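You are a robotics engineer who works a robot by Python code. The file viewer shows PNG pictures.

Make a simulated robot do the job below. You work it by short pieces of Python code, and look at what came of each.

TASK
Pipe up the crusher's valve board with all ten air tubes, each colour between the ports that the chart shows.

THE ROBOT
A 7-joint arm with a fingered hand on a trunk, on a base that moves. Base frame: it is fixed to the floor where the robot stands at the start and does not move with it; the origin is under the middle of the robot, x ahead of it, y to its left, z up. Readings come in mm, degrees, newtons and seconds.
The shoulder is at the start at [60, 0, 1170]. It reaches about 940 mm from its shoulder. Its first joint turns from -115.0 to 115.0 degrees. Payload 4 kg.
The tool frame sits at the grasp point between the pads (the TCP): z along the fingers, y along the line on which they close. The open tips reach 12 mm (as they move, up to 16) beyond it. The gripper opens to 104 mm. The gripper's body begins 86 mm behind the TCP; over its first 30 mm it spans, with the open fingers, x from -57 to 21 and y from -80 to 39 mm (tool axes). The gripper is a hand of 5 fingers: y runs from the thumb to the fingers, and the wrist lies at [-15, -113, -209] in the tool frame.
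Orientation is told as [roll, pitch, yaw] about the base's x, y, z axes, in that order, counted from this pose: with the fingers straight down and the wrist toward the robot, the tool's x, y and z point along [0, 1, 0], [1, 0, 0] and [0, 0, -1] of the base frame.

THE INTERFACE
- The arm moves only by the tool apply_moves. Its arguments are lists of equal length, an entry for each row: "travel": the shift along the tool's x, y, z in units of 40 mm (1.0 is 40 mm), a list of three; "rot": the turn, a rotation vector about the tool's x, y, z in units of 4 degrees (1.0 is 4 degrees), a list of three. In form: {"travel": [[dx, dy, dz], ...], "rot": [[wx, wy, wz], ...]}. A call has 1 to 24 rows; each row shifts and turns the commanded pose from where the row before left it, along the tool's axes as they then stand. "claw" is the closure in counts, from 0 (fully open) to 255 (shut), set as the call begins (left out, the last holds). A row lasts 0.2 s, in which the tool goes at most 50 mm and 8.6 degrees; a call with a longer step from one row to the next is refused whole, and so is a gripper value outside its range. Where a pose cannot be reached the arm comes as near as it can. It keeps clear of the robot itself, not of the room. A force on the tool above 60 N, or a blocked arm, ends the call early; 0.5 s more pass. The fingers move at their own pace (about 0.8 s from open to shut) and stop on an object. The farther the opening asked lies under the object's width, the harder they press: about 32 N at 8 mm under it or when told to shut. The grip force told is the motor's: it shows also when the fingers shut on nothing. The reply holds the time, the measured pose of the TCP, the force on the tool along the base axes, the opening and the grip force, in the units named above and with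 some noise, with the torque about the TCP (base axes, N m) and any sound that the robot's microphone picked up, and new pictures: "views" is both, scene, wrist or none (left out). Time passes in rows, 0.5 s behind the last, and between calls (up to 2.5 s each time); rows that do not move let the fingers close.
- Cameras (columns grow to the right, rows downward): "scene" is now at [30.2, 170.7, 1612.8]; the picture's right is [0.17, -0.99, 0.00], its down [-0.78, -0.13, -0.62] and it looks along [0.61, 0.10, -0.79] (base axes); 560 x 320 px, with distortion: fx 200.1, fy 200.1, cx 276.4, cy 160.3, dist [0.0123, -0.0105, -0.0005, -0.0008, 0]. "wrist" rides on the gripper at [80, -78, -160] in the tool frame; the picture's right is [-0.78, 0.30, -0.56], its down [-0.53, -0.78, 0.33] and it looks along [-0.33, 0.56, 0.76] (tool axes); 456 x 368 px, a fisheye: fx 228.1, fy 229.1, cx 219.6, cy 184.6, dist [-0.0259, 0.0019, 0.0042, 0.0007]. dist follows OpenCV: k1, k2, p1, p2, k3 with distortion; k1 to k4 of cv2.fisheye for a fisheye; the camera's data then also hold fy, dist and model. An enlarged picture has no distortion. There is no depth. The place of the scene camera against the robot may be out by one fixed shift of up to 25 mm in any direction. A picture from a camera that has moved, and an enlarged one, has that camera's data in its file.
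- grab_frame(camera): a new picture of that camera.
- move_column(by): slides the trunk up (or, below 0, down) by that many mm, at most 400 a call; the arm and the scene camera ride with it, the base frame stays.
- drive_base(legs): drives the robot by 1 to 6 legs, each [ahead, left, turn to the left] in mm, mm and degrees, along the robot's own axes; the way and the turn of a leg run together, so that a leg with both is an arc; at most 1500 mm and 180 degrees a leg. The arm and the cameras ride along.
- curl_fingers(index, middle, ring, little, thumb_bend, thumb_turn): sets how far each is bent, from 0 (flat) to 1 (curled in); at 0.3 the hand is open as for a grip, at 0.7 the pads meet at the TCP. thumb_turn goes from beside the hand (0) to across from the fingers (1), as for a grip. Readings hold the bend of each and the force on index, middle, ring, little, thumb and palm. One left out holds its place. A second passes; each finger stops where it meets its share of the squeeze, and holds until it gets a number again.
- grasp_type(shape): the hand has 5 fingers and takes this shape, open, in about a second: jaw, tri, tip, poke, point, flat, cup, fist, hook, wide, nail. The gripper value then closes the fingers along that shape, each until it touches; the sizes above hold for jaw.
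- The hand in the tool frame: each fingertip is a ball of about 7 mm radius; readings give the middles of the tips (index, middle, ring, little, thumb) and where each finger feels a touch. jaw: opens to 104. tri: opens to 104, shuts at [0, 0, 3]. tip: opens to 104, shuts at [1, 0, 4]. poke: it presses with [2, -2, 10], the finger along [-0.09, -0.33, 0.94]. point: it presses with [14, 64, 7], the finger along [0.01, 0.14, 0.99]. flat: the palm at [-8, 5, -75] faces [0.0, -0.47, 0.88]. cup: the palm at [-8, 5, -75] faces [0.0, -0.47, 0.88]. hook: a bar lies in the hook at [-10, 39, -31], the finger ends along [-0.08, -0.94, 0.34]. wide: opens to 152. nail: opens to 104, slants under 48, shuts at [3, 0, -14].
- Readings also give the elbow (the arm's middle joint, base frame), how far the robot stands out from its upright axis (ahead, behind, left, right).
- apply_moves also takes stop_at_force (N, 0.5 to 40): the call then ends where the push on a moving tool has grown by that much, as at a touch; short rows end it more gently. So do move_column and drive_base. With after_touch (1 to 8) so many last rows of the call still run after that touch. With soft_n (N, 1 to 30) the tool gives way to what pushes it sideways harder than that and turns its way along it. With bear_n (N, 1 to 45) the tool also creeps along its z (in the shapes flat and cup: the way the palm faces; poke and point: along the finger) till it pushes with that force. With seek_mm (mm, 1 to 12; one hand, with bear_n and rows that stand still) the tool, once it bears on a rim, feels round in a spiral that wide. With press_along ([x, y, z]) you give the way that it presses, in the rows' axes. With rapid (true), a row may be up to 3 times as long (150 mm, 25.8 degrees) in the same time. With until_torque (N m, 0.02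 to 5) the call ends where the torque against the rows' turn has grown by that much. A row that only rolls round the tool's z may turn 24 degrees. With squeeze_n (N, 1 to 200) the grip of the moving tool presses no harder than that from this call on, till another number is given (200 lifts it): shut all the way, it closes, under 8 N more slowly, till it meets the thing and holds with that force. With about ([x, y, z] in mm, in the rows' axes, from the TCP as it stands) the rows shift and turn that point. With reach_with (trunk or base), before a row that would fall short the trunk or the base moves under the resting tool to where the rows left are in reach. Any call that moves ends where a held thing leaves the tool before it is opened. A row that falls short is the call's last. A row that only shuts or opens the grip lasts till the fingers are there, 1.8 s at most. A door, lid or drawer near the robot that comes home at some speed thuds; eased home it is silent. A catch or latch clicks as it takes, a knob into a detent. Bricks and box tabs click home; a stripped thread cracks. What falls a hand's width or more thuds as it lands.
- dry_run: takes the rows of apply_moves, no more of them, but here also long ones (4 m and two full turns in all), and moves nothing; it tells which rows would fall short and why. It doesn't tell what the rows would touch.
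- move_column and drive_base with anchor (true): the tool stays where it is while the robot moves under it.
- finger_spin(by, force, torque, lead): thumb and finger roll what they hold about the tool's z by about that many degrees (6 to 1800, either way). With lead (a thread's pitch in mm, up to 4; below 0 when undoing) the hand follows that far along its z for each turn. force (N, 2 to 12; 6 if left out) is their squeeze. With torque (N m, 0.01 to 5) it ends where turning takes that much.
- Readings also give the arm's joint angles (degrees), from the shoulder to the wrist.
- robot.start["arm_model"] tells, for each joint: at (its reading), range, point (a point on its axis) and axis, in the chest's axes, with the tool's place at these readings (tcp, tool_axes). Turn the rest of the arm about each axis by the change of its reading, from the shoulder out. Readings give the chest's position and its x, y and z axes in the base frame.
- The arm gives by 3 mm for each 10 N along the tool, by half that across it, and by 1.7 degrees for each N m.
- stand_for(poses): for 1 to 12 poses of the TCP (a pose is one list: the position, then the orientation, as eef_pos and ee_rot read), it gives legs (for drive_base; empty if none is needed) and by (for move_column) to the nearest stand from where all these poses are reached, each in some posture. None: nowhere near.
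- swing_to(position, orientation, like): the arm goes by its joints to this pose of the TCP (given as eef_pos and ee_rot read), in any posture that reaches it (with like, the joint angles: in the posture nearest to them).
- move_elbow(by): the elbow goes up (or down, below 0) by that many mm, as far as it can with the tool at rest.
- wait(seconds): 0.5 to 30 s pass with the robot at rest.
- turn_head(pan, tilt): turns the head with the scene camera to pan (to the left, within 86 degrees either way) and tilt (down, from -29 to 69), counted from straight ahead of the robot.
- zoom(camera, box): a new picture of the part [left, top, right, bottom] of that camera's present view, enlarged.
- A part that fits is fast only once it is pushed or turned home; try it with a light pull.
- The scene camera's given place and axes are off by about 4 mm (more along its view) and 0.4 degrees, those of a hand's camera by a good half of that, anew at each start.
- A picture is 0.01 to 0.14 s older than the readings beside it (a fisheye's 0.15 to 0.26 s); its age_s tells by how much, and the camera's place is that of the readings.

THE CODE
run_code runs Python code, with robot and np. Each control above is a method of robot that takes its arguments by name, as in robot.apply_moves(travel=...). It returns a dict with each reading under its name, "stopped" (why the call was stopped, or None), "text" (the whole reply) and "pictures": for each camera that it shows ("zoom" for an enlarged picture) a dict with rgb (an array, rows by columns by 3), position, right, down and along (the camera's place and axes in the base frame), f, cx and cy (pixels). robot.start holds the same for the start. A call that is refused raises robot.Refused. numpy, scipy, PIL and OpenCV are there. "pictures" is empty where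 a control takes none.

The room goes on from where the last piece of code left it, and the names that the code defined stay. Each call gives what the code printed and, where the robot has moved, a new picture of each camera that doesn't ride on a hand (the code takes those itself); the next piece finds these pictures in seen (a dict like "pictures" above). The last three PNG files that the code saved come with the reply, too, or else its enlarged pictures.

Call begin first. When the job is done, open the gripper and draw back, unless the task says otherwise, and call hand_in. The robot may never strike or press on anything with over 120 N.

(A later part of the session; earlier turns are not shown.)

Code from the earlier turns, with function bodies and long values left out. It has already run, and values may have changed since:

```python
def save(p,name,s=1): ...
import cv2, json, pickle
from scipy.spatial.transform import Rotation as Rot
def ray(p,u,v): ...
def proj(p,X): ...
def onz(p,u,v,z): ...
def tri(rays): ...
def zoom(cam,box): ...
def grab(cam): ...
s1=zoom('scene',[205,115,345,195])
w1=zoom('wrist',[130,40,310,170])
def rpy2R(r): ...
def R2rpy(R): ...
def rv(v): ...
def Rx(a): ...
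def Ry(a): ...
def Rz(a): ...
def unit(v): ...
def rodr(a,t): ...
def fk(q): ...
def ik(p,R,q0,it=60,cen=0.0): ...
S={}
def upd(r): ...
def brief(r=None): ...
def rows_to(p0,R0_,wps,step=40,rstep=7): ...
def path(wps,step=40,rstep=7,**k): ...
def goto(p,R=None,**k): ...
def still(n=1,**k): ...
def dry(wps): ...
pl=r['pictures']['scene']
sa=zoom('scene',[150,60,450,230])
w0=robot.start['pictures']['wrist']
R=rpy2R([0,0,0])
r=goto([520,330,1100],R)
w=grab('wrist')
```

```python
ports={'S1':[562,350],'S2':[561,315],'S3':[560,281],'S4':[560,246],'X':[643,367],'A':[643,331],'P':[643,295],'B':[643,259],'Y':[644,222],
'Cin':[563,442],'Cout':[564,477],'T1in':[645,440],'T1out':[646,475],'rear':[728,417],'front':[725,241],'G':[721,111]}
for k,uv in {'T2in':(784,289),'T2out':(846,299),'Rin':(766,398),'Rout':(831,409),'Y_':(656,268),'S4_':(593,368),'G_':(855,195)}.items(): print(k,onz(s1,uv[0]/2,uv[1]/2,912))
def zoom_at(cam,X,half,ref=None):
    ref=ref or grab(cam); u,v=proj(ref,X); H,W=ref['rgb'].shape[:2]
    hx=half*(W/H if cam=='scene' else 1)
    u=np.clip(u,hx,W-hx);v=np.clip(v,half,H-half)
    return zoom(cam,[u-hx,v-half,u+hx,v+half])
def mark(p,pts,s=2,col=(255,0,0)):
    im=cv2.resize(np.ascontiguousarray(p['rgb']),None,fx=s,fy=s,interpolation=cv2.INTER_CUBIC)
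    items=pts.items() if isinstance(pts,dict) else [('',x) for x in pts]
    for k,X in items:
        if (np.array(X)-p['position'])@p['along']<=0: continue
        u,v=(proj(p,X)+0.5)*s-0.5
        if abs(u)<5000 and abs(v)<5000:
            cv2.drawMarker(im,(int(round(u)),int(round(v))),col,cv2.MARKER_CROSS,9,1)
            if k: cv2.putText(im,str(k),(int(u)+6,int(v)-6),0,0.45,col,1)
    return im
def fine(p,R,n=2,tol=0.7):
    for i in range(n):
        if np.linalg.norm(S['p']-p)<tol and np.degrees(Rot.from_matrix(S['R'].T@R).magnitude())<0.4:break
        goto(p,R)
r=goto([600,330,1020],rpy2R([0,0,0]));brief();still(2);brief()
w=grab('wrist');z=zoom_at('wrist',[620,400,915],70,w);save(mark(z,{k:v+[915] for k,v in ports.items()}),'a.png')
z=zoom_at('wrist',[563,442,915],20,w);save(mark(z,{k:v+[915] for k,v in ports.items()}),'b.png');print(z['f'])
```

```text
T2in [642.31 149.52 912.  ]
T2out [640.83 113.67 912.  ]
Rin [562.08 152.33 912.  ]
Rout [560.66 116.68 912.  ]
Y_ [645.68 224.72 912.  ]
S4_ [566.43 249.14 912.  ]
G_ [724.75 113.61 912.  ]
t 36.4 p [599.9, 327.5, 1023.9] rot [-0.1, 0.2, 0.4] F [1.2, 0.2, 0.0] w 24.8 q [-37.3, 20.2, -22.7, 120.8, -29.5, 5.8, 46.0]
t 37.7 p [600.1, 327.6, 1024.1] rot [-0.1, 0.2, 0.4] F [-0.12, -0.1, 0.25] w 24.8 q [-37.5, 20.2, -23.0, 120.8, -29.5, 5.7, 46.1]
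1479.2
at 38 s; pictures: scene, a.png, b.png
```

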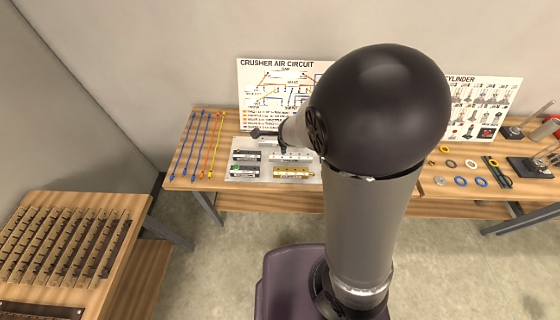

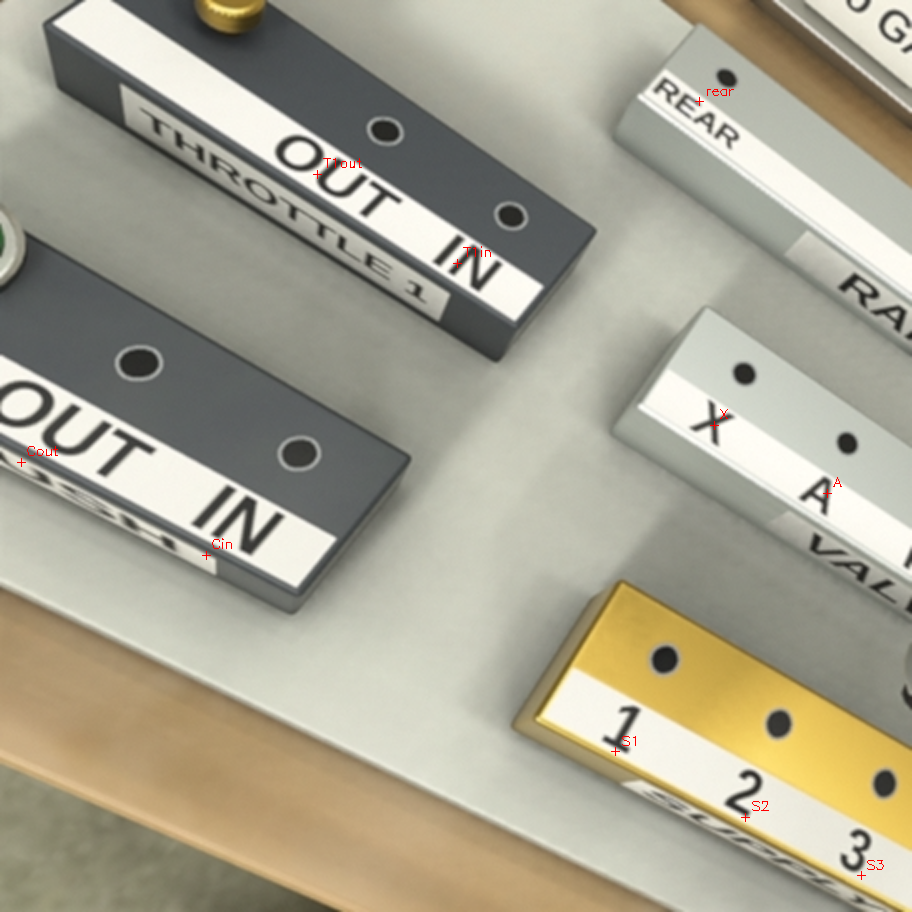

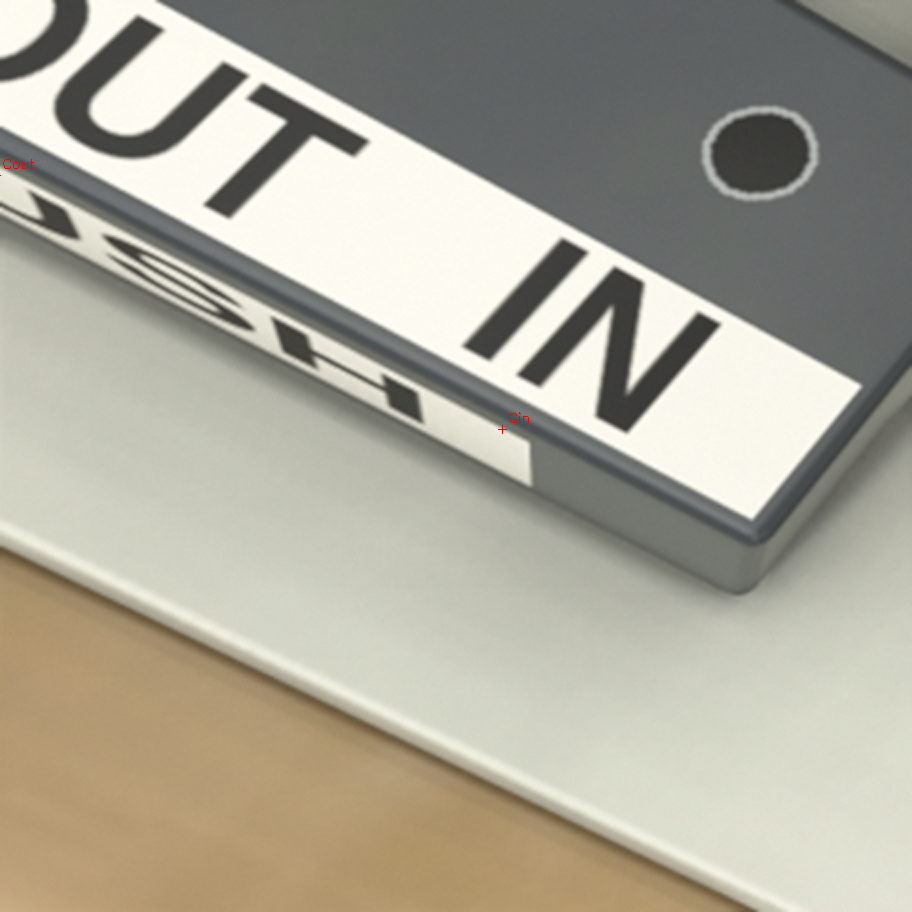

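```python
z=zoom_at('wrist',[620,400,915],70,w)
pp_={'S1':((664,659),(440,542)),'X':((744,373),(456,453)),'Cin':((298,453),(314,433)),'Cout':((139,362),(263,387)),'T1out':((385,130),(320,327)),'rear':((726,78),(435,338))}
for k,(a,b) in pp_.items():
    X,e=tri([ray(z,a[0]/2-.25,a[1]/2-.25),ray(w1,b[0]/2-.25,b[1]/2-.25)]);print(k,X,np.round(e,1))
print(w['position'], S['p']+S['R']@np.array([80,-78,-160]))
print(S['R'].T@np.stack([w['right'],w['down'],w['along']],1))
```

```text
S1 [591.02 342.75 887.69] [1.1 1.1]
X [675.39 360.97 886.37] [1.3 1.3]
Cin [594.92 441.8  887.72] [2. 2.]
Cout [596.43 478.91 888.73] [1.7 1.7]
T1out [678.74 475.61 888.45] [1.6 1.6]
rear [765.17 413.64 885.  ] [1.6 1.6]
[ 522.7  409.6 1184. ] [ 522.1   407.34 1184.23]
[[-0.78 -0.53 -0.34]
 [ 0.29 -0.78  0.56]
 [-0.56  0.33  0.76]]
at 38 s; pictures: 044_zoom.png
```

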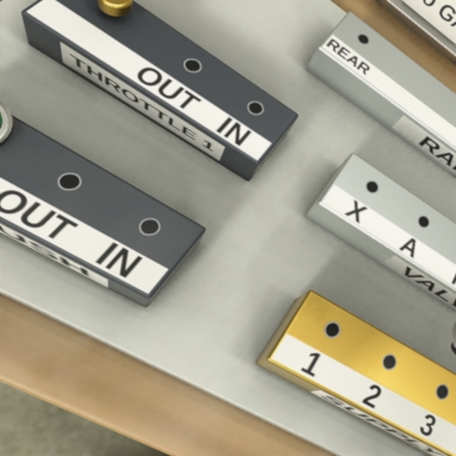

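```python
for i in range(8):
    r=upd(robot.wait(seconds=2)); w=grab('wrist')
    cp=np.array(r['chest position']);CA=np.array(r['chest axes']).T
    pf,Rf,_,_=fk(S['q'])
    print(r['eef_pos'],r['ee_rot'],w['position'],np.round(w['along'],4).tolist(),'fk',cp+CA@pf,r['robot x, y, heading'],cp)
print(r['text'])
```

```text
[600.2, 327.7, 1024.4] [-0.1, 0.1, 0.4] [ 522.8  409.7 1184.3] [0.5566, -0.333, -0.7612] fk [ 600.22  326.6  1024.65] [101.6, 212.7, -0.2] [ 102.7  214.  1169.8]
[600.2, 327.8, 1024.4] [-0.1, 0.1, 0.4] [ 522.8  409.7 1184.3] [0.5566, -0.333, -0.7612] fk [ 600.22  326.6  1024.65] [101.6, 212.7, -0.2] [ 102.7  214.  1169.8]
[600.2, 327.7, 1024.4] [-0.1, 0.1, 0.4] [ 522.8  409.7 1184.3] [0.5566, -0.333, -0.7612] fk [ 600.22  326.6  1024.65] [101.6, 212.7, -0.2] [ 102.7  214.  1169.8]
[600.2, 327.8, 1024.4] [-0.1, 0.1, 0.4] [ 522.8  409.7 1184.3] [0.5566, -0.333, -0.7612] fk [ 600.22  326.6  1024.65] [101.6, 212.7, -0.2] [ 102.7  214.  1169.8]
[600.2, 327.8, 1024.4] [-0.1, 0.1, 0.4] [ 522.8  409.7 1184.3] [0.5566, -0.333, -0.7612] fk [ 600.22  326.6  1024.65] [101.6, 212.7, -0.2] [ 102.7  214.  1169.8]
[600.2, 327.7, 1024.4] [-0.1, 0.1, 0.4] [ 522.8  409.7 1184.3] [0.5566, -0.333, -0.7612] fk [ 600.22  326.6  1024.65] [101.6, 212.7, -0.2] [ 102.7  214.  1169.8]
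[600.2, 327.8, 1024.4] [-0.1, 0.1, 0.4] [ 522.8  409.7 1184.3] [0.5566, -0.333, -0.7612] fk [ 600.22  326.6  1024.65] [101.6, 212.7, -0.2] [ 102.7  214.  1169.8]
[600.2, 327.7, 1024.4] [-0.1, 0.1, 0.4] [ 522.8  409.7 1184.3] [0.5566, -0.333, -0.7612] fk [ 600.22  326.6  1024.65] [101.6, 212.7, -0.2] [ 102.7  214.  1169.8]
clock: 53.7
eef_pos: [600.2, 327.7, 1024.4]
ee_rot: [-0.1, 0.1, 0.4]
contact_force: [0.0, -0.9, 0.4]
mean force: [0.12, 0.15, -0.27]
wrist_torque: [-0.01, -0.01, -0.05]
gripper_width: 24.8
gripper_force: 0.1
shape: tip
bend: [0.59, 0.93, 0.95, 0.96, 0.61, 1.0]
finger forces: [0.0, 0.0, 0.0, 0.1, 0.0, 0.0]
fingertips: [[0.3, 20.5, 3.9], [-8.2, -2.1, -47.1], [-24.6, -7.0, -55.1], [-35.6, -8.3, -61.9], [0.2, -20.8, 3.6]]
joint angles: [-37.5, 20.2, -22.9, 120.8, -29.5, 5.8, 46.1]
elbow: [256.3, 286.2, 1500.7]
trunk travel left (down, up): [-750.0, 240.0]
robot x, y, heading: [101.6, 212.7, -0.2]
stands out: [544.0, 276.0, 276.0, 276.0]
chest position: [102.7, 214.0, 1169.8]
chest axes: [[1.0, -0.0059, -0.0011], [0.0059, 1.0, -0.0011], [0.0011, 0.0011, 1.0]]
head pan, tilt: [0.0, 55.0]
at 54 s; pictures: scene
```

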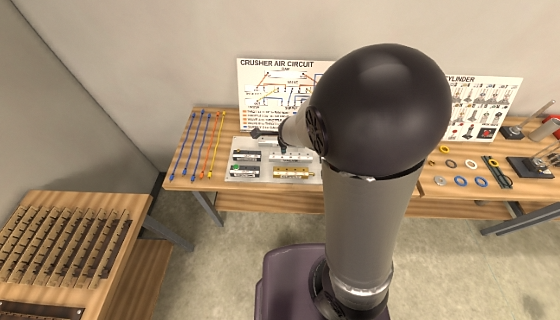

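```python
PZ=887.
ports={'S1':[591,342.7],'S2':[590,306],'S3':[589,269],'S4':[588,232],'X':[675.4,361],'A':[674.4,324],'P':[673.4,287],'B':[672.4,250],'Y':[671.4,213],
'Cin':[594.9,441.8],'Cout':[596.4,478.9],'T1in':[677.7,438.6],'T1out':[678.7,475.6],'rear':[765,413.6],'front':[760,232],'G':[756,98],
'T2in':[670,135],'T2out':[669,98],'Rin':[586,138],'Rout':[585,101]}
ports={k:np.array(v+[PZ]) for k,v in ports.items()}
def topview(p,C,half,res,z=None):
    n=int(2*half/res)
    g=(np.arange(n)-(n-1)/2)*res
    YY,XX=np.meshgrid(-g,-g)
    P=np.stack([C[0]+XX,C[1]+YY,np.full_like(XX,C[2] if z is None else z)],-1).reshape(-1,3)
    uv=proj(p,P).reshape(n,n,2).astype(np.float32)
    return cv2.remap(np.ascontiguousarray(p['rgb']),uv[...,0],uv[...,1],cv2.INTER_LINEAR),P.reshape(n,n,3)
def find_port(p,C,half=12):
    im,P=topview(p,C,half,0.1)
    g=cv2.GaussianBlur(im.astype(np.float32).mean(2),(0,0),1.5)
    n=g.shape[0]
    yy,xx=np.mgrid[-48:49,-48:49];rr=np.hypot(xx,yy)*0.1
    k=np.where(rr<3.2,-1/np.sum(rr<3.2),0)+np.where((rr>3.6)&(rr<4.3),1/np.sum((rr>3.6)&(rr<4.3)),0)
    sc=cv2.filter2D(g,-1,k.astype(np.float32),borderType=cv2.BORDER_REPLICATE)
    sc[:45]=sc[-45:]=0;sc[:,:45]=sc[:,-45:]=0
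    i,j=np.unravel_index(sc.argmax(),sc.shape)
    Y,X=np.mgrid[:n,:n];r=np.hypot(X-j,Y-i)*0.1
    lo=np.median(g[r<2.5]);hi=np.median(g[(r>3.7)&(r<4.2)])
    m=((g<(lo+hi)/2)&(r<4.1)).astype(np.uint8)
    nl,lab=cv2.connectedComponents(m);m=lab==lab[i,j]
    ci,cj=Y[m].mean(),X[m].mean();dia=2*np.sqrt(m.sum()/np.pi)*0.1
    cov=np.cov(np.stack([X[m],Y[m]]));ev=np.linalg.eigvalsh(cov)
    Xw=P[0,0]+ci*(P[1,0]-P[0,0])+cj*(P[0,1]-P[0,0])
    ok=sc.max()>35 and 6<dia<7.8 and ev[1]/ev[0]<1.25 and g[r<2.5].std()<10
    return ok,Xw,dia,sc.max()
OBS=[]
def survey(names=None,half=12,verbose=True,store=True):
    w=grab('wrist');out={}
    for k in names or ports:
        u,v=proj(w,ports[k])
        if not(25<u<431 and 25<v<343) or np.hypot(u-220,v-185)>215: continue
        z=zoom('wrist',[u-22,v-22,u+22,v+22])
        ok,Xw,dia,sc=find_port(z,ports[k],half)
        if ok:
            o=z['position'];d=unit(Xw-o);C=np.stack([z['right'],z['down'],z['along']],1)
            if store:OBS.append(dict(k=k,dc=np.linalg.solve(C,d),o=o,C=C,p=S['p'].copy(),R=S['R'].copy(),t=S['r']['clock']))
            out[k]=Xw-ports[k]
    if verbose:print({k:np.round(v[:2],1).tolist() for k,v in out.items()})
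    return out
survey()
for p,rp in [([600,200,1020],[0,0,0]),([600,70,1020],[0,0,0]),([640,10,1020],[0,0,0])]:
    goto(p,rpy2R(rp));still(2);brief();survey()
save(mark(grab('wrist'),ports),'a.png')
```

```text
{'S1': [-0.0, 1.0], 'S2': [-0.6, 1.4], 'S3': [-1.1, 2.0], 'S4': [-1.7, 2.7], 'X': [-1.0, 1.4], 'A': [-1.6, 0.1], 'P': [-2.2, -1.2], 'B': [-2.8, -2.6], 'Cin': [0.3, 1.7], 'Cout': [0.4, 2.0], 'T1in': [-0.0, 1.3], 'T1out': [0.6, 1.6], 'rear': [-1.8, 1.5], 'T2out': [-5.8, -4.1], 'Rin': [-4.0, -3.5], 'Rout': [-4.5, -3.8]}
t 56.5 p [598.4, 203.6, 1018.5] rot [0.2, 0.0, 0.0] F [0.17, 0.01, 0.13] w 24.8 q [15.5, 18.0, 12.6, 124.3, -29.9, 1.1, 24.7]
{'S1': [1.0, 1.4], 'S2': [0.4, 2.0], 'S3': [-0.1, 2.9], 'S4': [-0.7, 3.9], 'X': [-0.6, 1.4], 'A': [-1.2, 0.4], 'P': [-1.8, -0.5], 'B': [-2.5, -1.5], 'Y': [-3.1, -2.5], 'T1in': [0.5, 0.9], 'T1out': [1.0, 1.0], 'rear': [-2.0, 1.0], 'front': [-4.9, -1.2], 'T2in': [-5.0, -1.5], 'Rin': [-2.9, -1.1], 'Rout': [-3.5, -1.1]}
t 59.1 p [601.6, 67.6, 1019.9] rot [0.2, 0.1, -0.1] F [0.01, -0.11, -0.1] w 24.8 q [66.6, 30.7, 48.8, 116.7, -34.2, 9.7, 3.0]
{'S3': [-0.0, 3.4], 'S4': [-0.5, 4.3], 'X': [-0.1, 2.3], 'A': [-0.8, 1.0], 'P': [-1.3, -0.1], 'B': [-1.9, -1.3], 'Y': [-2.5, -2.4], 'rear': [-1.3, 1.8], 'front': [-4.0, -1.1], 'G': [-5.6, -2.6], 'T2in': [-4.4, -1.8], 'T2out': [-5.0, -2.0], 'Rin': [-2.8, -1.4], 'Rout': [-3.3, -1.6]}
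t 60.6 p [640.8, 10.2, 1020.6] rot [-0.2, -0.2, -0.2] F [-0.49, -0.31, 0.15] w 24.8 q [66.8, 39.1, 47.9, 104.7, -30.9, 15.5, -7.2]
{'B': [-2.9, -0.4], 'Y': [-3.6, -1.5], 'front': [-5.4, -0.4], 'G': [-7.3, -1.3], 'T2in': [-5.7, -0.5], 'T2out': [-6.3, -0.5]}
at 61 s; pictures: scene, a.png
```

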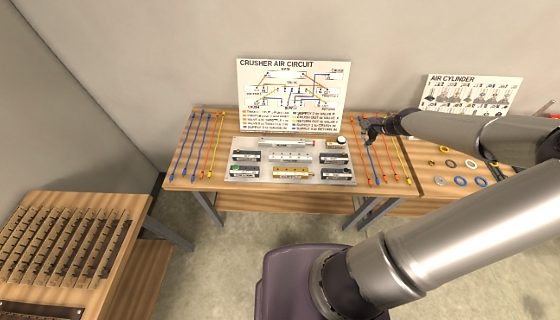

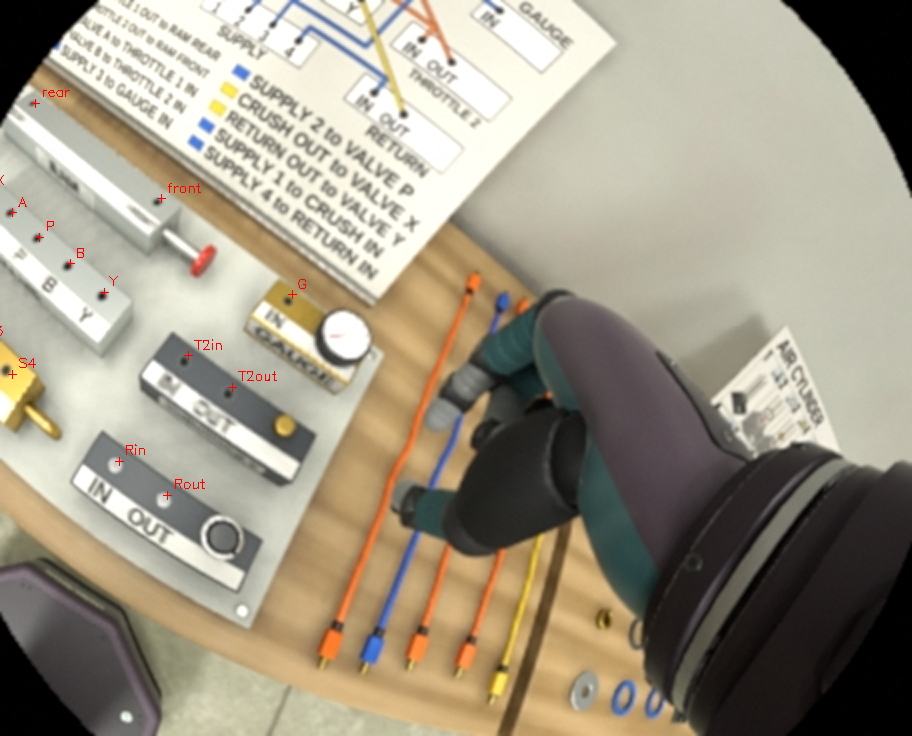

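```python
ims=[]
for p,rp in [([600,120,1040],[0,0,45]),([600,220,1040],[0,0,90]),([620,300,1040],[-30,0,90])]:
    R=rpy2R(rp);t=dry([(p,R)])
    if not t.startswith('every'):print(t);continue
    goto(p,R);still(2);brief();survey()
    ims.append(zoom_at('scene',S['p']+S['R']@[0,-20,-70],35)['rgb'])
save(np.vstack(ims),'a.png',1.5)
```

```text
t 63.3 p [598.5, 120.1, 1040.7] rot [-0.2, -0.3, 45.0] F [-0.07, -0.04, 0.3] w 24.8 q [79.5, 55.8, 77.6, 107.0, -33.2, 39.4, -42.7]
{'S1': [1.0, 1.0], 'S2': [0.5, 1.6], 'S3': [-0.0, 2.6], 'S4': [-0.6, 3.6], 'X': [-0.4, 1.0], 'A': [-1.0, 0.0], 'P': [-1.6, -0.9], 'B': [-2.1, -2.0], 'Y': [-2.7, -3.0], 'Cin': [1.3, 0.6], 'Cout': [1.3, 0.5], 'T1in': [0.4, 0.2], 'T1out': [0.9, -0.0], 'rear': [-1.8, 0.4], 'front': [-4.2, -1.7], 'T2in': [-4.5, -2.2], 'Rin': [-2.7, -1.7], 'Rout': [-3.3, -1.8]}
t 65.7 p [601.1, 221.0, 1039.8] rot [0.8, 0.1, 90.3] F [-0.07, -0.08, -0.3] w 24.8 q [60.4, 68.1, 83.0, 94.9, -33.8, 65.6, -69.0]
{'S1': [1.4, 2.5], 'S2': [0.7, 3.1], 'S3': [0.1, 4.0], 'S4': [-0.5, 4.9], 'P': [-1.1, 0.3], 'Y': [-2.5, -2.0], 'Cin': [1.9, 2.4], 'Cout': [2.1, 2.2], 'T1in': [1.4, 1.9], 'T1out': [2.0, 1.9], 'front': [-3.5, -0.6], 'T2in': [-4.5, -1.4], 'T2out': [-5.2, -1.7], 'Rin': [-3.0, -0.7], 'Rout': [-3.6, -0.9]}
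t 67.9 p [618.6, 301.5, 1040.8] rot [-30.3, -0.2, 89.9] F [-0.18, 0.07, 0.09] w 24.8 q [62.3, 60.1, 81.9, 116.6, -50.8, 25.0, -63.5]
{'S1': [2.8, 4.1], 'S2': [2.2, 4.5], 'S3': [1.7, 5.3], 'S4': [1.1, 6.1], 'X': [2.0, 4.2], 'A': [1.3, 3.0], 'P': [0.7, 1.8], 'B': [0.1, 0.5], 'Y': [-0.6, -0.7], 'Cin': [3.2, 4.3], 'Cout': [3.3, 4.3], 'T1in': [2.9, 3.9], 'T1out': [3.4, 4.0], 'rear': [1.3, 4.1], 'front': [-1.2, 0.5], 'T2in': [-2.5, -0.5]}
at 68 s; pictures: scene, a.png
```

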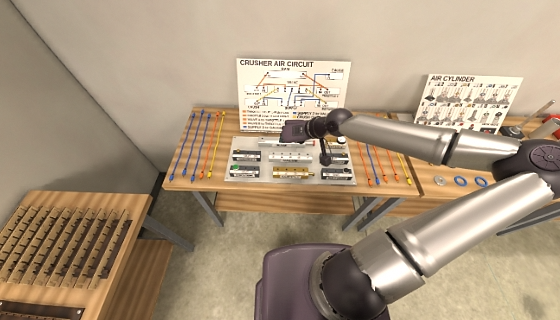

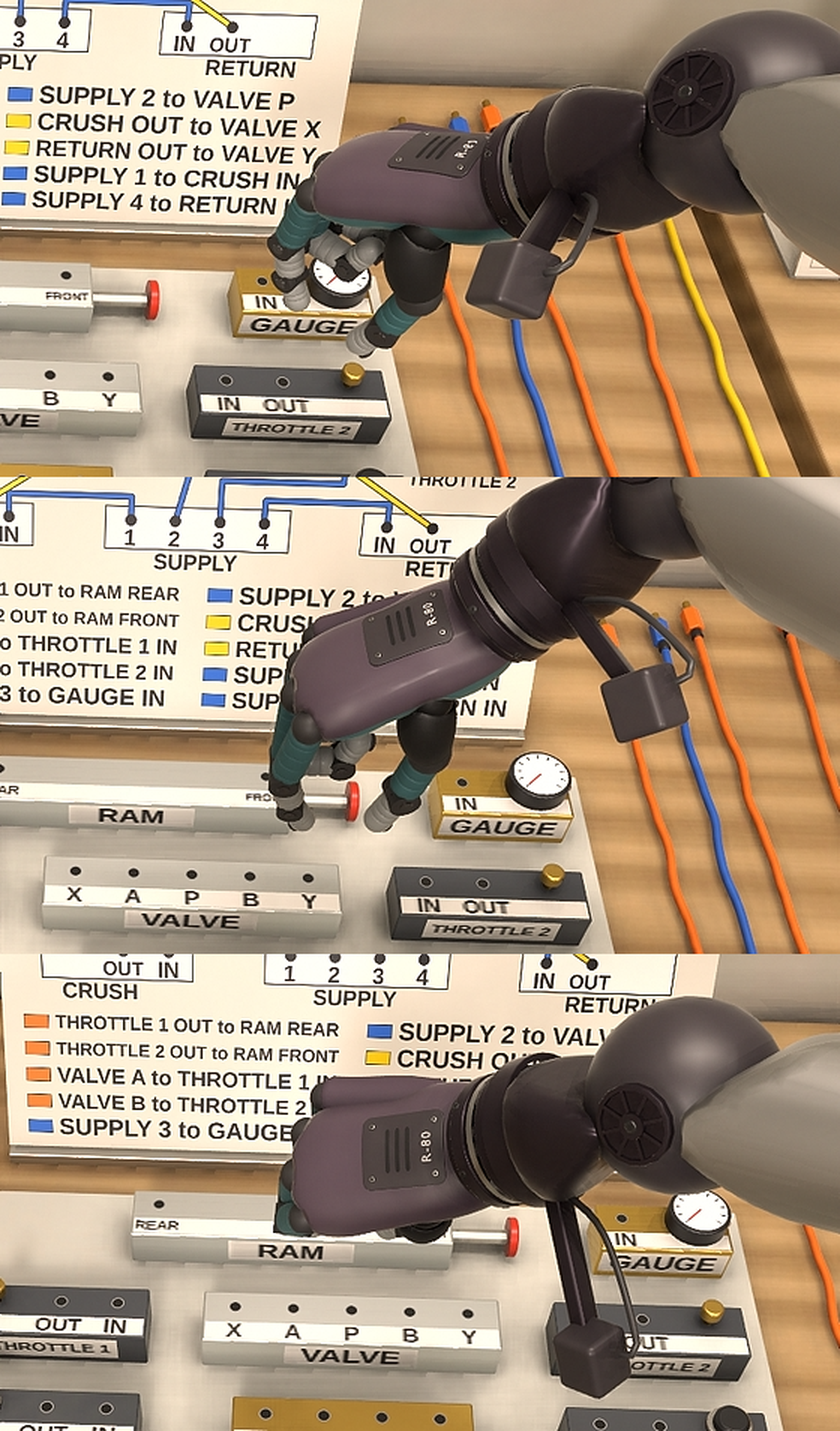

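```python
def tool_view(p,axis,half=110,cen=(0,-20,-70),res=0.4):
    # rectify picture on the tool plane normal to axis, grid every 20 mm
    n=int(2*half/res);g=(np.arange(n)-(n-1)/2)*res;U,V=np.meshgrid(g,g)
    L=np.zeros((n,n,3));L[...,2]=cen[2]+V
    j=1 if axis==0 else 0
    L[...,j]=cen[j]+U
    P=S['p']+L.reshape(-1,3)@S['R'].T
    uv=proj(p,P).reshape(n,n,2).astype(np.float32)
    im=cv2.remap(np.ascontiguousarray(p['rgb']),uv[...,0],uv[...,1],cv2.INTER_CUBIC)
    for a in range(-200,201,20):
        x=int((a-cen[j])/res+n/2);y=int((a-cen[2])/res+n/2)
        cv2.line(im,(x,0),(x,n),(0,255,255) if a else (255,0,0),1);cv2.line(im,(0,y),(n,y),(0,255,255) if a else (255,0,0),1)
    return im
p=[560,330,1100];R=rpy2R([40,0,90]);print(dry([(p,R)]))
goto(p,R);still(2,claw=215);brief();survey()
hv1=zoom_at('scene',S['p']+S['R']@[0,-20,-70],38);print(S['R'].T@unit(S['p']-hv1['position']))
save(hv1,'a.png',2);print(S['r']['fingertips'],S['r']['elbow'])
```

```text
every row is in reach
fingertips at the last pose, as now bent (base frame): [[558.0, 349.0, 1096.0], [598.0, 326.0, 1130.0], [615.0, 322.0, 1126.0], [628.0, 321.0, 1124.0], [559.0, 308.0, 1097.0]]
t 71.7 p [560.6, 327.3, 1099.3] rot [40.1, 0.2, 90.0] F [0.04, 0.13, -0.16] w 15.4 q [37.1, 69.0, 77.0, 76.6, -14.7, 89.8, -44.3]
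{'S1': [-2.4, 2.5], 'S3': [-3.3, 3.6], 'S4': [-3.8, 4.4], 'X': [-3.3, 3.0], 'A': [-3.8, 1.8], 'P': [-4.3, 0.5], 'B': [-4.7, -0.8]}
[-0.98 -0.06  0.17]
[[1.0, 15.1, 3.6], [-8.2, -2.1, -47.1], [-24.6, -7.0, -55.1], [-35.9, -8.3, -60.7], [-0.2, -15.6, 3.5]] [424.2, 13.9, 1295.2]
at 72 s; pictures: scene, a.png
```

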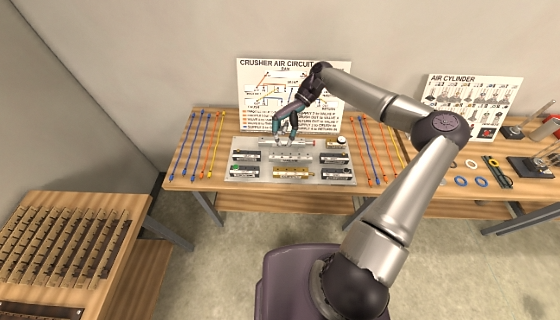

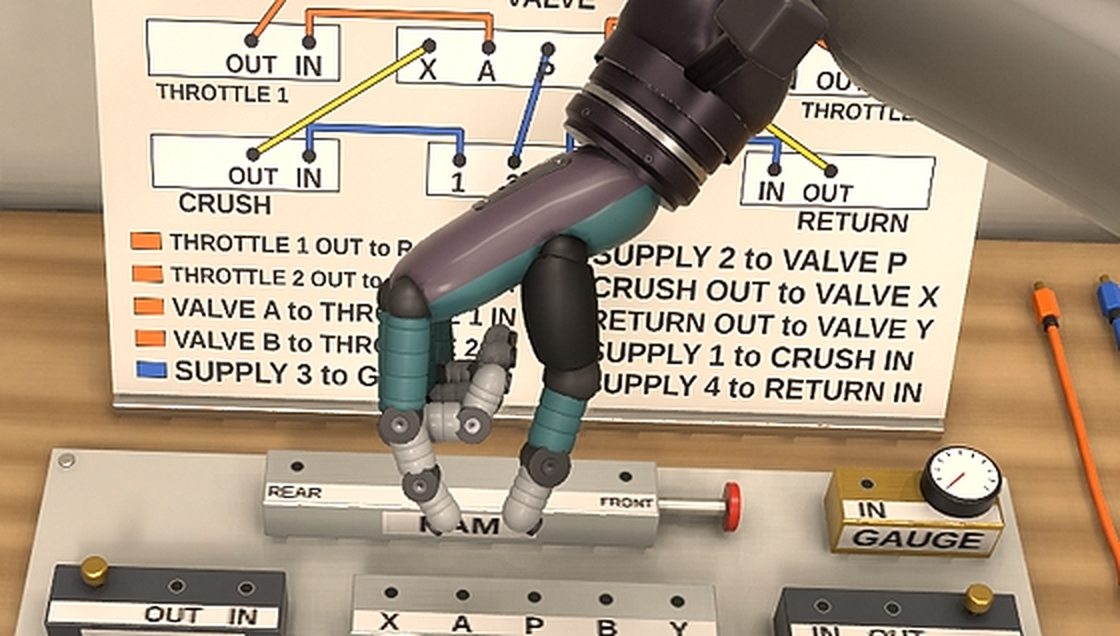

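```python
for p,rp in [([620,330,1020],[-10,0,90]),([640,380,1000],[-50,0,90]),([660,220,1000],[-50,0,90]),([660,200,1010],[-45,0,50]),([660,360,1010],[-45,0,40])]:
    R=rpy2R(rp);t=dry([(p,R)])
    if not t.startswith('every'):print(t);continue
    goto(p,R);still(2);brief();print(S['r']['elbow']);survey(verbose=False)
from scipy.optimize import least_squares
names=list(ports)
def ba(mode,obs):
    def res(x):
        dp=x[:3];dR=rv(x[3:6]);P=x[6:].reshape(-1,3);out=[]
        for o in obs:
            if mode=='cam':
                C=o['C']@dR;pos=o['o']+o['R']@dp
            else:
                C=o['R']@CT@dR;pos=o['p']+o['R']@(np.array([80,-78,-160])+dp)
            d=unit(C@o['dc']);v=P[names.index(o['k'])]-pos
            out.append(v-d*(v@d))
        return np.concatenate(out)
    x0=np.r_[np.zeros(6),np.concatenate([ports[k] for k in names])]
    s=least_squares(res,x0,loss='soft_l1',f_scale=0.5)
    return s.x,res(s.x)
CT=Rot.from_matrix(np.mean([o['R'].T@o['C'] for o in OBS],0)).as_matrix()
for mode in ['cam','eef']:
    x,e=ba(mode,OBS);print(mode,x[:6],'rms',np.sqrt((e**2).mean()*3),len(OBS))
    print(x[6:].reshape(-1,3)[[0,3,4,8,10,15]])
ts=sorted(set(o['t'] for o in OBS))
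for t in ts:
    o=[o for o in OBS if o['t']==t][0];print(t,o['R'].T@(o['o']-o['p']),np.degrees(Rot.from_matrix(CT.T@o['R'].T@o['C']).as_rotvec()))
```

```text
t 74.3 p [622.5, 330.7, 1020.3] rot [-10.0, 0.0, 89.9] F [-0.37, 0.24, 0.24] w 15.9 q [49.3, 64.6, 79.0, 102.0, -40.2, 44.0, -60.7]
[368.1, -29.0, 1320.8]
t 77.3 p [638.4, 381.2, 1000.1] rot [-49.9, 0.2, 90.1] F [0.11, -0.02, 0.1] w 16.0 q [18.2, 36.8, 32.0, 123.9, -41.0, -29.2, -62.5]
[360.4, 143.1, 1450.9]
t 79.9 p [660.2, 218.4, 1000.3] rot [-50.2, -0.4, 90.1] F [-0.06, -0.01, 0.01] w 16.0 q [44.1, 40.0, 31.9, 117.4, -89.6, -33.5, -33.5]
[322.8, 55.8, 1440.5]
t 82.2 p [658.4, 201.0, 1009.5] rot [-45.4, 0.0, 49.9] F [-0.31, -0.35, 0.19] w 16.0 q [16.0, 28.4, 16.2, 126.2, -5.7, -28.9, -65.4]
[321.4, 167.5, 1476.5]
t 84.3 p [660.9, 358.5, 1010.3] rot [-45.0, 0.2, 39.9] F [-0.12, 0.04, 0.06] w 16.0 q [-24.5, 31.8, 5.5, 116.7, 56.5, -33.9, -93.3]
[331.4, 287.6, 1468.4]
cam [-0.44 -2.72 -2.5   0.5  -0.03 -0.03] rms 0.5475035914477524 175
[[590.08 344.62 891.36]
 [585.92 236.54 891.42]
 [672.95 363.7  891.37]
 [666.97 211.65 891.55]
 [595.52 481.38 890.74]
 [747.6   97.77 892.28]]
eef [ 0.11 -0.98 -2.87  0.32 -0.17 -0.19] rms 0.5804980127047116 175
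[[589.23 344.28 893.87]
 [585.45 236.81 893.66]
 [671.6  363.13 893.71]
 [666.42 211.94 893.12]
 [594.21 479.25 893.88]
 [747.58  97.7  892.99]]
53.7 [  82.26  -77.1  -159.91] [-0.06  0.1   0.05]
56.5 [  79.85  -78.   -158.32] [0.21 0.04 0.16]
59.1 [  79.82  -78.32 -160.19] [ 0.03  0.05 -0.05]
60.6 [  80.68  -77.64 -157.55] [ 0.01 -0.06  0.01]
63.3 [  78.99  -78.72 -159.09] [-0.06 -0.13  0.02]
65.7 [  81.24  -78.07 -159.15] [-0.17  0.19  0.05]
67.9 [  81.1   -77.63 -157.27] [-0.15  0.   -0.14]
71.7 [  80.87  -77.11 -160.46] [-0.06  0.08 -0.1 ]
74.3 [  80.74  -76.99 -159.24] [ 0.01 -0.07 -0.05]
77.3 [  81.23  -77.84 -159.38] [ 0.04 -0.    0.09]
79.9 [  80.56  -77.22 -159.4 ] [-0.03 -0.08 -0.03]
82.2 [  80.99  -77.87 -159.46] [ 0.13  0.03 -0.04]
84.3 [  81.33  -77.49 -161.42] [ 0.07 -0.16 -0.02]
at 84 s; pictures: scene, 324_zoom.png, 325_zoom.png, 326_zoom.png
```

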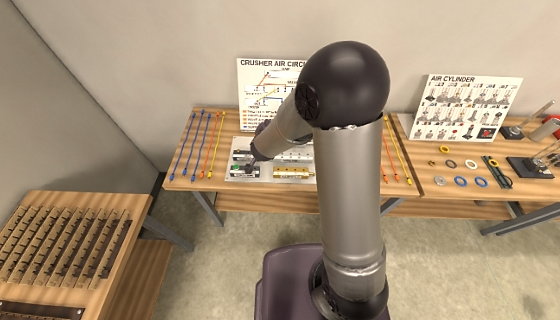

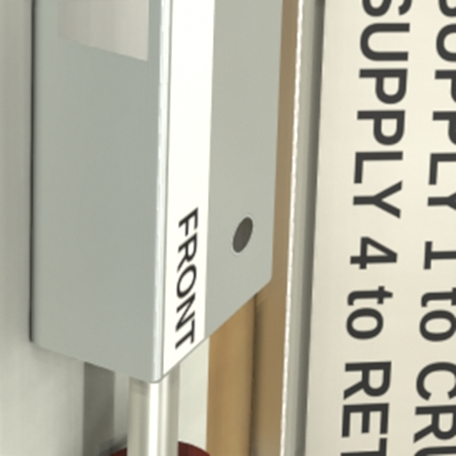

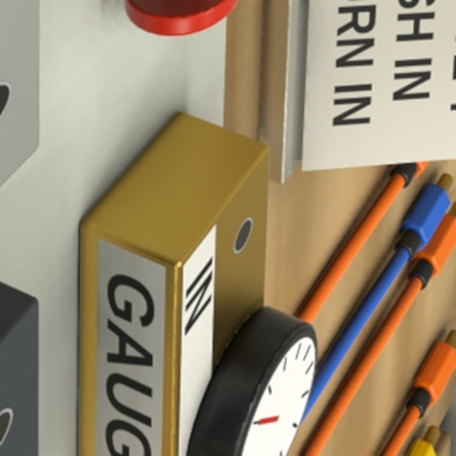

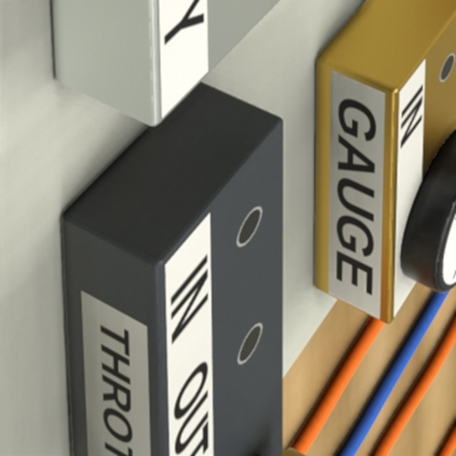

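```python
def ba2(mode):
    ts=sorted(set(o['t'] for o in OBS));n=len(names)
    def res(x):
        dp=x[:3];dR=rv(x[3:6]);P=np.c_[x[7:7+2*n].reshape(-1,2),np.full(n,x[6])];V=x[7+2*n:].reshape(-1,6);out=[]
        Rs=[rv(v[3:]) for v in V]
        for o in OBS:
            i=ts.index(o['t'])
            if mode=='cam': C=o['C']@dR;pos=o['o']+o['R']@dp
            else: C=o['R']@CT@dR;pos=o['p']+o['R']@(np.array([80,-78,-160])+dp)
            d=unit(Rs[i]@C@o['dc']);v=P[names.index(o['k'])]-pos-V[i,:3]
            out.append((v-d*(v@d))/0.08)
        return np.r_[np.concatenate(out),(V/[.7,.7,.7,.1,.1,.1]).ravel(),dp/3]
    x0=np.r_[np.zeros(6),892,np.concatenate([ports[k][:2] for k in names]),np.zeros(6*len(ts))]
    s=least_squares(res,x0,loss='soft_l1',f_scale=2,x_scale='jac',max_nfev=30)
    e=res(s.x)[:3*len(OBS)]*0.08
    print(mode,s.cost,s.x[:7],'rms',np.sqrt((e**2).mean()*3));print(s.x[7+2*n:].reshape(-1,6))
    return s.x
xc=ba2('cam');xe=ba2('eef')
n=len(names)
for i,k in enumerate(names):print(k,xc[7+2*i:9+2*i],xe[7+2*i:9+2*i])
```

```text
cam 30.404037167987767 [  0.45  -1.83  -2.55   0.3    0.03  -0.06 891.18] rms 0.0325985154043633
[[ 0.27 -0.23 -0.67  0.06  0.04 -0.02]
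 [-0.78  0.48  1.46 -0.05  0.05 -0.01]
 [-0.47  0.16 -0.29  0.04 -0.01 -0.03]
 [ 0.1  -0.6   1.13 -0.06 -0.07  0.04]
 [ 0.11  0.92  0.32  0.05  0.04  0.02]
 [-0.12  0.76  0.07 -0.02  0.03  0.15]
 [-0.45 -0.63  0.7   0.09  0.05  0.01]
 [ 0.24  0.09 -0.89  0.02 -0.01  0.02]
 [ 0.05  0.12  0.17  0.02 -0.04 -0.04]
 [-0.28  0.12  0.   -0.05 -0.08  0.03]
 [ 0.5  -0.59 -0.77 -0.03 -0.08  0.01]
 [ 0.57 -0.11 -0.3  -0.    0.05 -0.04]
 [ 0.2  -0.39 -0.48  0.11 -0.06 -0.08]]
eef 31.43094609758402 [  0.64  -1.67  -2.1    0.29   0.01  -0.07 892.96] rms 0.032966318514199414
[[ 0.98  0.51 -0.31 -0.03 -0.01 -0.12]
 [-0.63 -0.35  0.57  0.03 -0.15 -0.06]
 [-0.78 -0.13  0.68 -0.03 -0.02  0.  ]
 [ 0.32  0.24 -0.41 -0.02 -0.01  0.05]
 [ 0.56 -0.21  0.12  0.02  0.18 -0.  ]
 [-0.8   0.7  -0.03 -0.03 -0.08 -0.05]
 [ 0.32 -0.67 -1.13 -0.06 -0.05 -0.05]
 [ 0.48  0.18 -0.17  0.04 -0.05  0.04]
 [-0.31  0.58  0.07 -0.04  0.01  0.01]
 [-0.51 -0.55  0.08  0.02 -0.01  0.04]
 [ 0.53  0.   -0.2  -0.06 -0.05  0.01]
 [ 0.47 -0.23 -0.05 -0.    0.04  0.1 ]
 [-0.69 -0.05  0.68  0.14  0.07 -0.04]]
S1 [590.07 345.1 ] [589.68 344.08]
S2 [588.63 309.03] [588.25 308.21]
S3 [587.2  272.98] [586.83 272.36]
S4 [585.78 236.97] [585.42 236.54]
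X [673.04 363.88] [672.17 362.73]
A [671.5  325.82] [670.65 324.89]
P [670.02 287.77] [669.18 287.06]
B [668.52 249.73] [667.69 249.23]
Y [666.99 211.71] [666.18 211.41]
Cin [593.99 444.23] [593.57 442.63]
Cout [595.45 481.31] [595.01 479.48]
T1in [676.07 440.99] [675.17 439.38]
T1out [677.54 478.04] [676.62 476.2 ]
rear [761.35 416.55] [759.93 415.06]
front [754.04 232.34] [752.72 231.92]
G [748.7   97.15] [747.46  97.47]
T2in [663.9  134.61] [663.13 134.72]
T2out [662.42  97.58] [661.66  97.88]
Rin [581.85 137.82] [581.52 137.9 ]
Rout [580.39 100.81] [580.07 101.07]
at 84 s; pictures: none, as the robot has not moved
```

```python
for i,k in enumerate(names): ports[k]=np.r_[(xc[7+2*i:9+2*i]+xe[7+2*i:9+2*i])/2,892.0]
PZ=892.
def fix(p):
    p=dict(p);C=np.stack([p['right'],p['down'],p['along']],1)
    C1=C@rv(xc[3:6]);o1=p['position']+S['R']@xc[:3]
    C2=S['R']@CT@rv(xe[3:6]);o2=S['p']+S['R']@(np.array([80,-78,-160])+xe[:3])
    Cm=Rot.from_matrix(np.stack([C1,C2])).mean().as_matrix()
    p['position']=(o1+o2)/2;p['right'],p['down'],p['along']=Cm.T
    # tool pose that goes with this camera pose
    p['R']=Cm@CTT.T;p['p']=p['position']-p['R']@CAMP
    return p
CTT=CT@rv(xe[3:6]);CAMP=np.array([80,-78,-160])+xe[:3]
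def wz(X,half,ref=None):
    ref=ref or fix(grab('wrist'));return fix(zoom_at('wrist',X,half,ref))
goto([640,200,1030],rpy2R([-20,0,20]))
goto([580,-120,960],rpy2R([0,0,0]));still(2);brief();print(S['r']['elbow'])
v1=wz([560,-50,857],40);save(v1,'a.png',2)
goto([640,-40,960],rpy2R([0,0,70]));still(2);brief();print(S['r']['elbow'])
v2=wz([560,-50,857],40);save(v2,'b.png',2)
```

```text
t 89.4 p [576.6, -121.3, 958.1] rot [-0.1, 0.3, -0.1] F [-0.39, -0.13, 0.09] w 16.0 q [66.6, 44.0, 24.1, 97.9, 36.0, 20.6, -84.4]
[253.1, -10.4, 1423.0]
t 92.7 p [640.8, -39.0, 961.4] rot [-0.2, 0.2, 70.2] F [-0.08, -0.14, 0.1] w 16.0 q [54.7, 59.6, 30.3, 67.9, 10.2, 67.7, -111.2]
[336.0, -34.3, 1346.8]
at 93 s; pictures: scene, a.png, b.png
```

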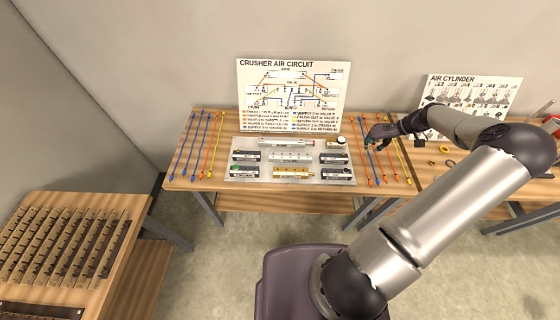

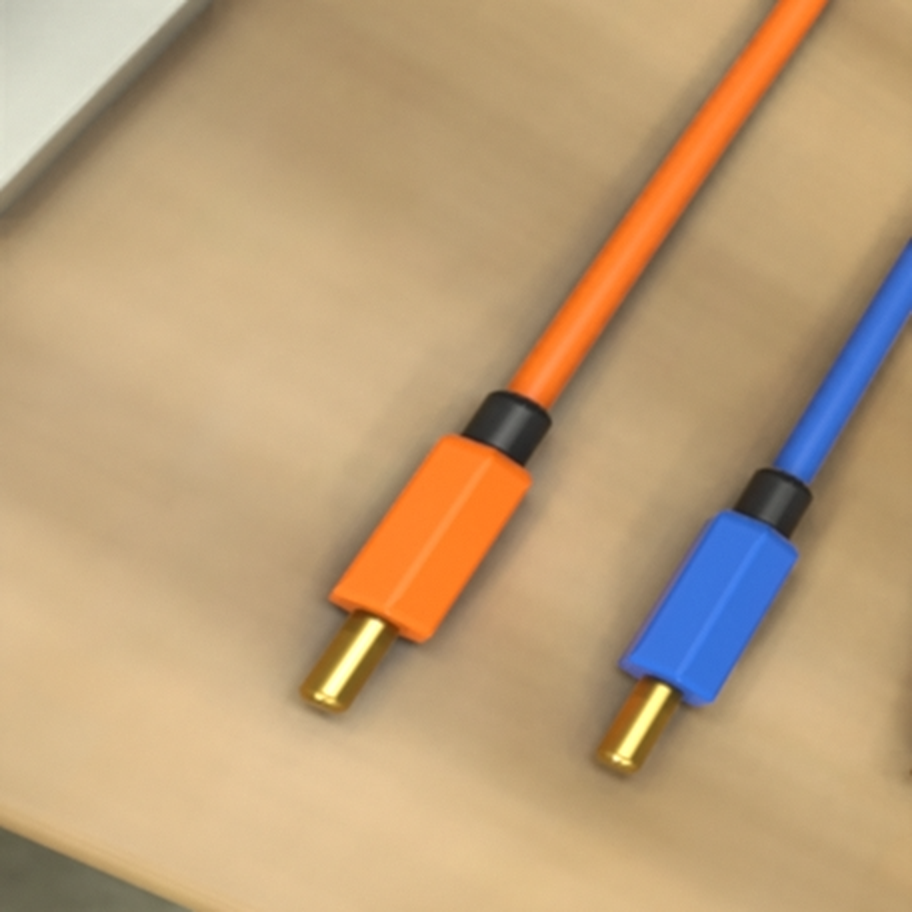

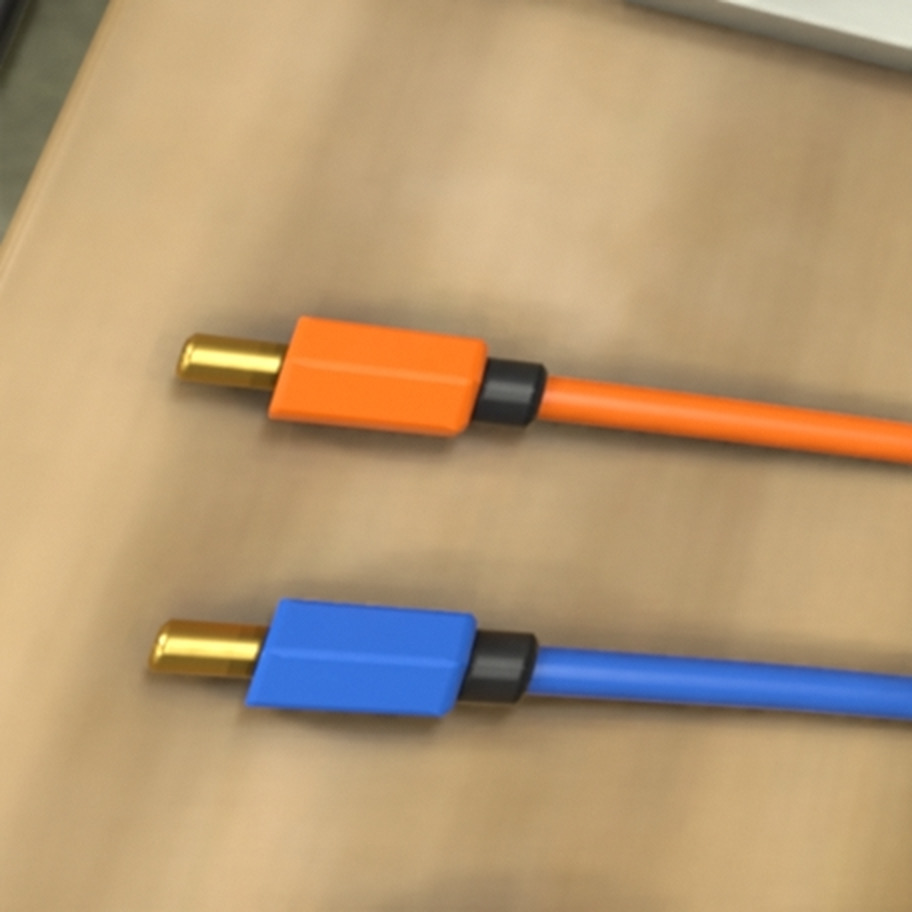

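```python
def r2(p,uv,s=2): return ray(p,(uv[0]+.5)/s-.5,(uv[1]+.5)/s-.5)
for k,(a,b) in {'o tipc':((326,690),(199,357)),'o collar':((507,428),(508,392)),'o sleeve':((431,538),(378,376)),'b tipc':((620,752),(171,646)),'b collar':((774,503),(497,667)),'b sleeve':((709,607),(361,658))}.items():
    X,e=tri([r2(v1,a),r2(v2,b)]);print(k,X,np.round(e,2))
Xs,_=tri([r2(v1,(431,538)),r2(v2,(378,376))])
ims=[]
for v in (v1,v2):
    im,P=topview(v,Xs,30,0.07)
    n=im.shape[0]
    for a in range(-25,26,5):
        c=int(n/2+a/0.07);cv2.line(im,(0,c),(n,c),(0,255,255),1);cv2.line(im,(c,0),(c,n),(0,255,255),1)
    ims.append(im[:,200:-200]);print(unit(Xs-v['position']))
save(np.hstack(ims),'a.png')
```

```text
o tipc [521.74 -48.88 856.13] [0.09 0.09]
o collar [556.56 -49.59 858.35] [0.17 0.17]
o sleeve [541.22 -49.22 857.88] [0.08 0.08]
b tipc [528.32 -82.45 856.59] [0.13 0.13]
b collar [563.15 -83.8  859.  ] [0.16 0.16]
b sleeve [548.   -83.19 857.61] [0.14 0.14]
[ 0.16 -0.04 -0.99]
[ 0.01  0.14 -0.99]
at 93 s; pictures: a.png
```

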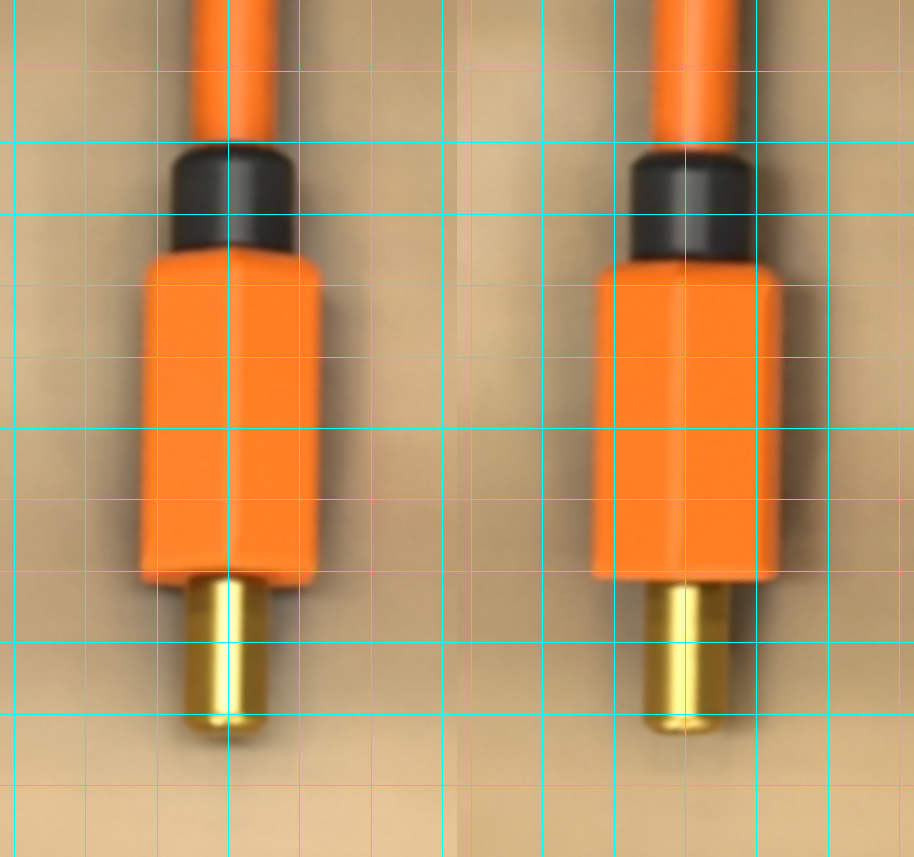

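```python
goto([560,-80,1050],rpy2R([0,0,40]));still(1)
SOB=[]
def scene_obs(off=None,half=14):
    ref=grab('scene');out=[]
    for k in names:
        X=ports[k]+(off if off is not None else 0)
        z=zoom_at('scene',X,12,ref)
        ok,Xw,dia,sc=find_port(z,X,half)
        if sc>30 and 5.5<dia<8.2:
            C=np.stack([z['right'],z['down'],z['along']],1)
            out.append(dict(k=k,dc=np.linalg.solve(C,unit(Xw-z['position'])),o=z['position'],C=C,d=Xw-ports[k]))
    return out
sc=zoom('scene',[215,125,365,200]);save(mark(sc,ports),'a.png')
```

```text
at 95 s; pictures: scene, a.png
```

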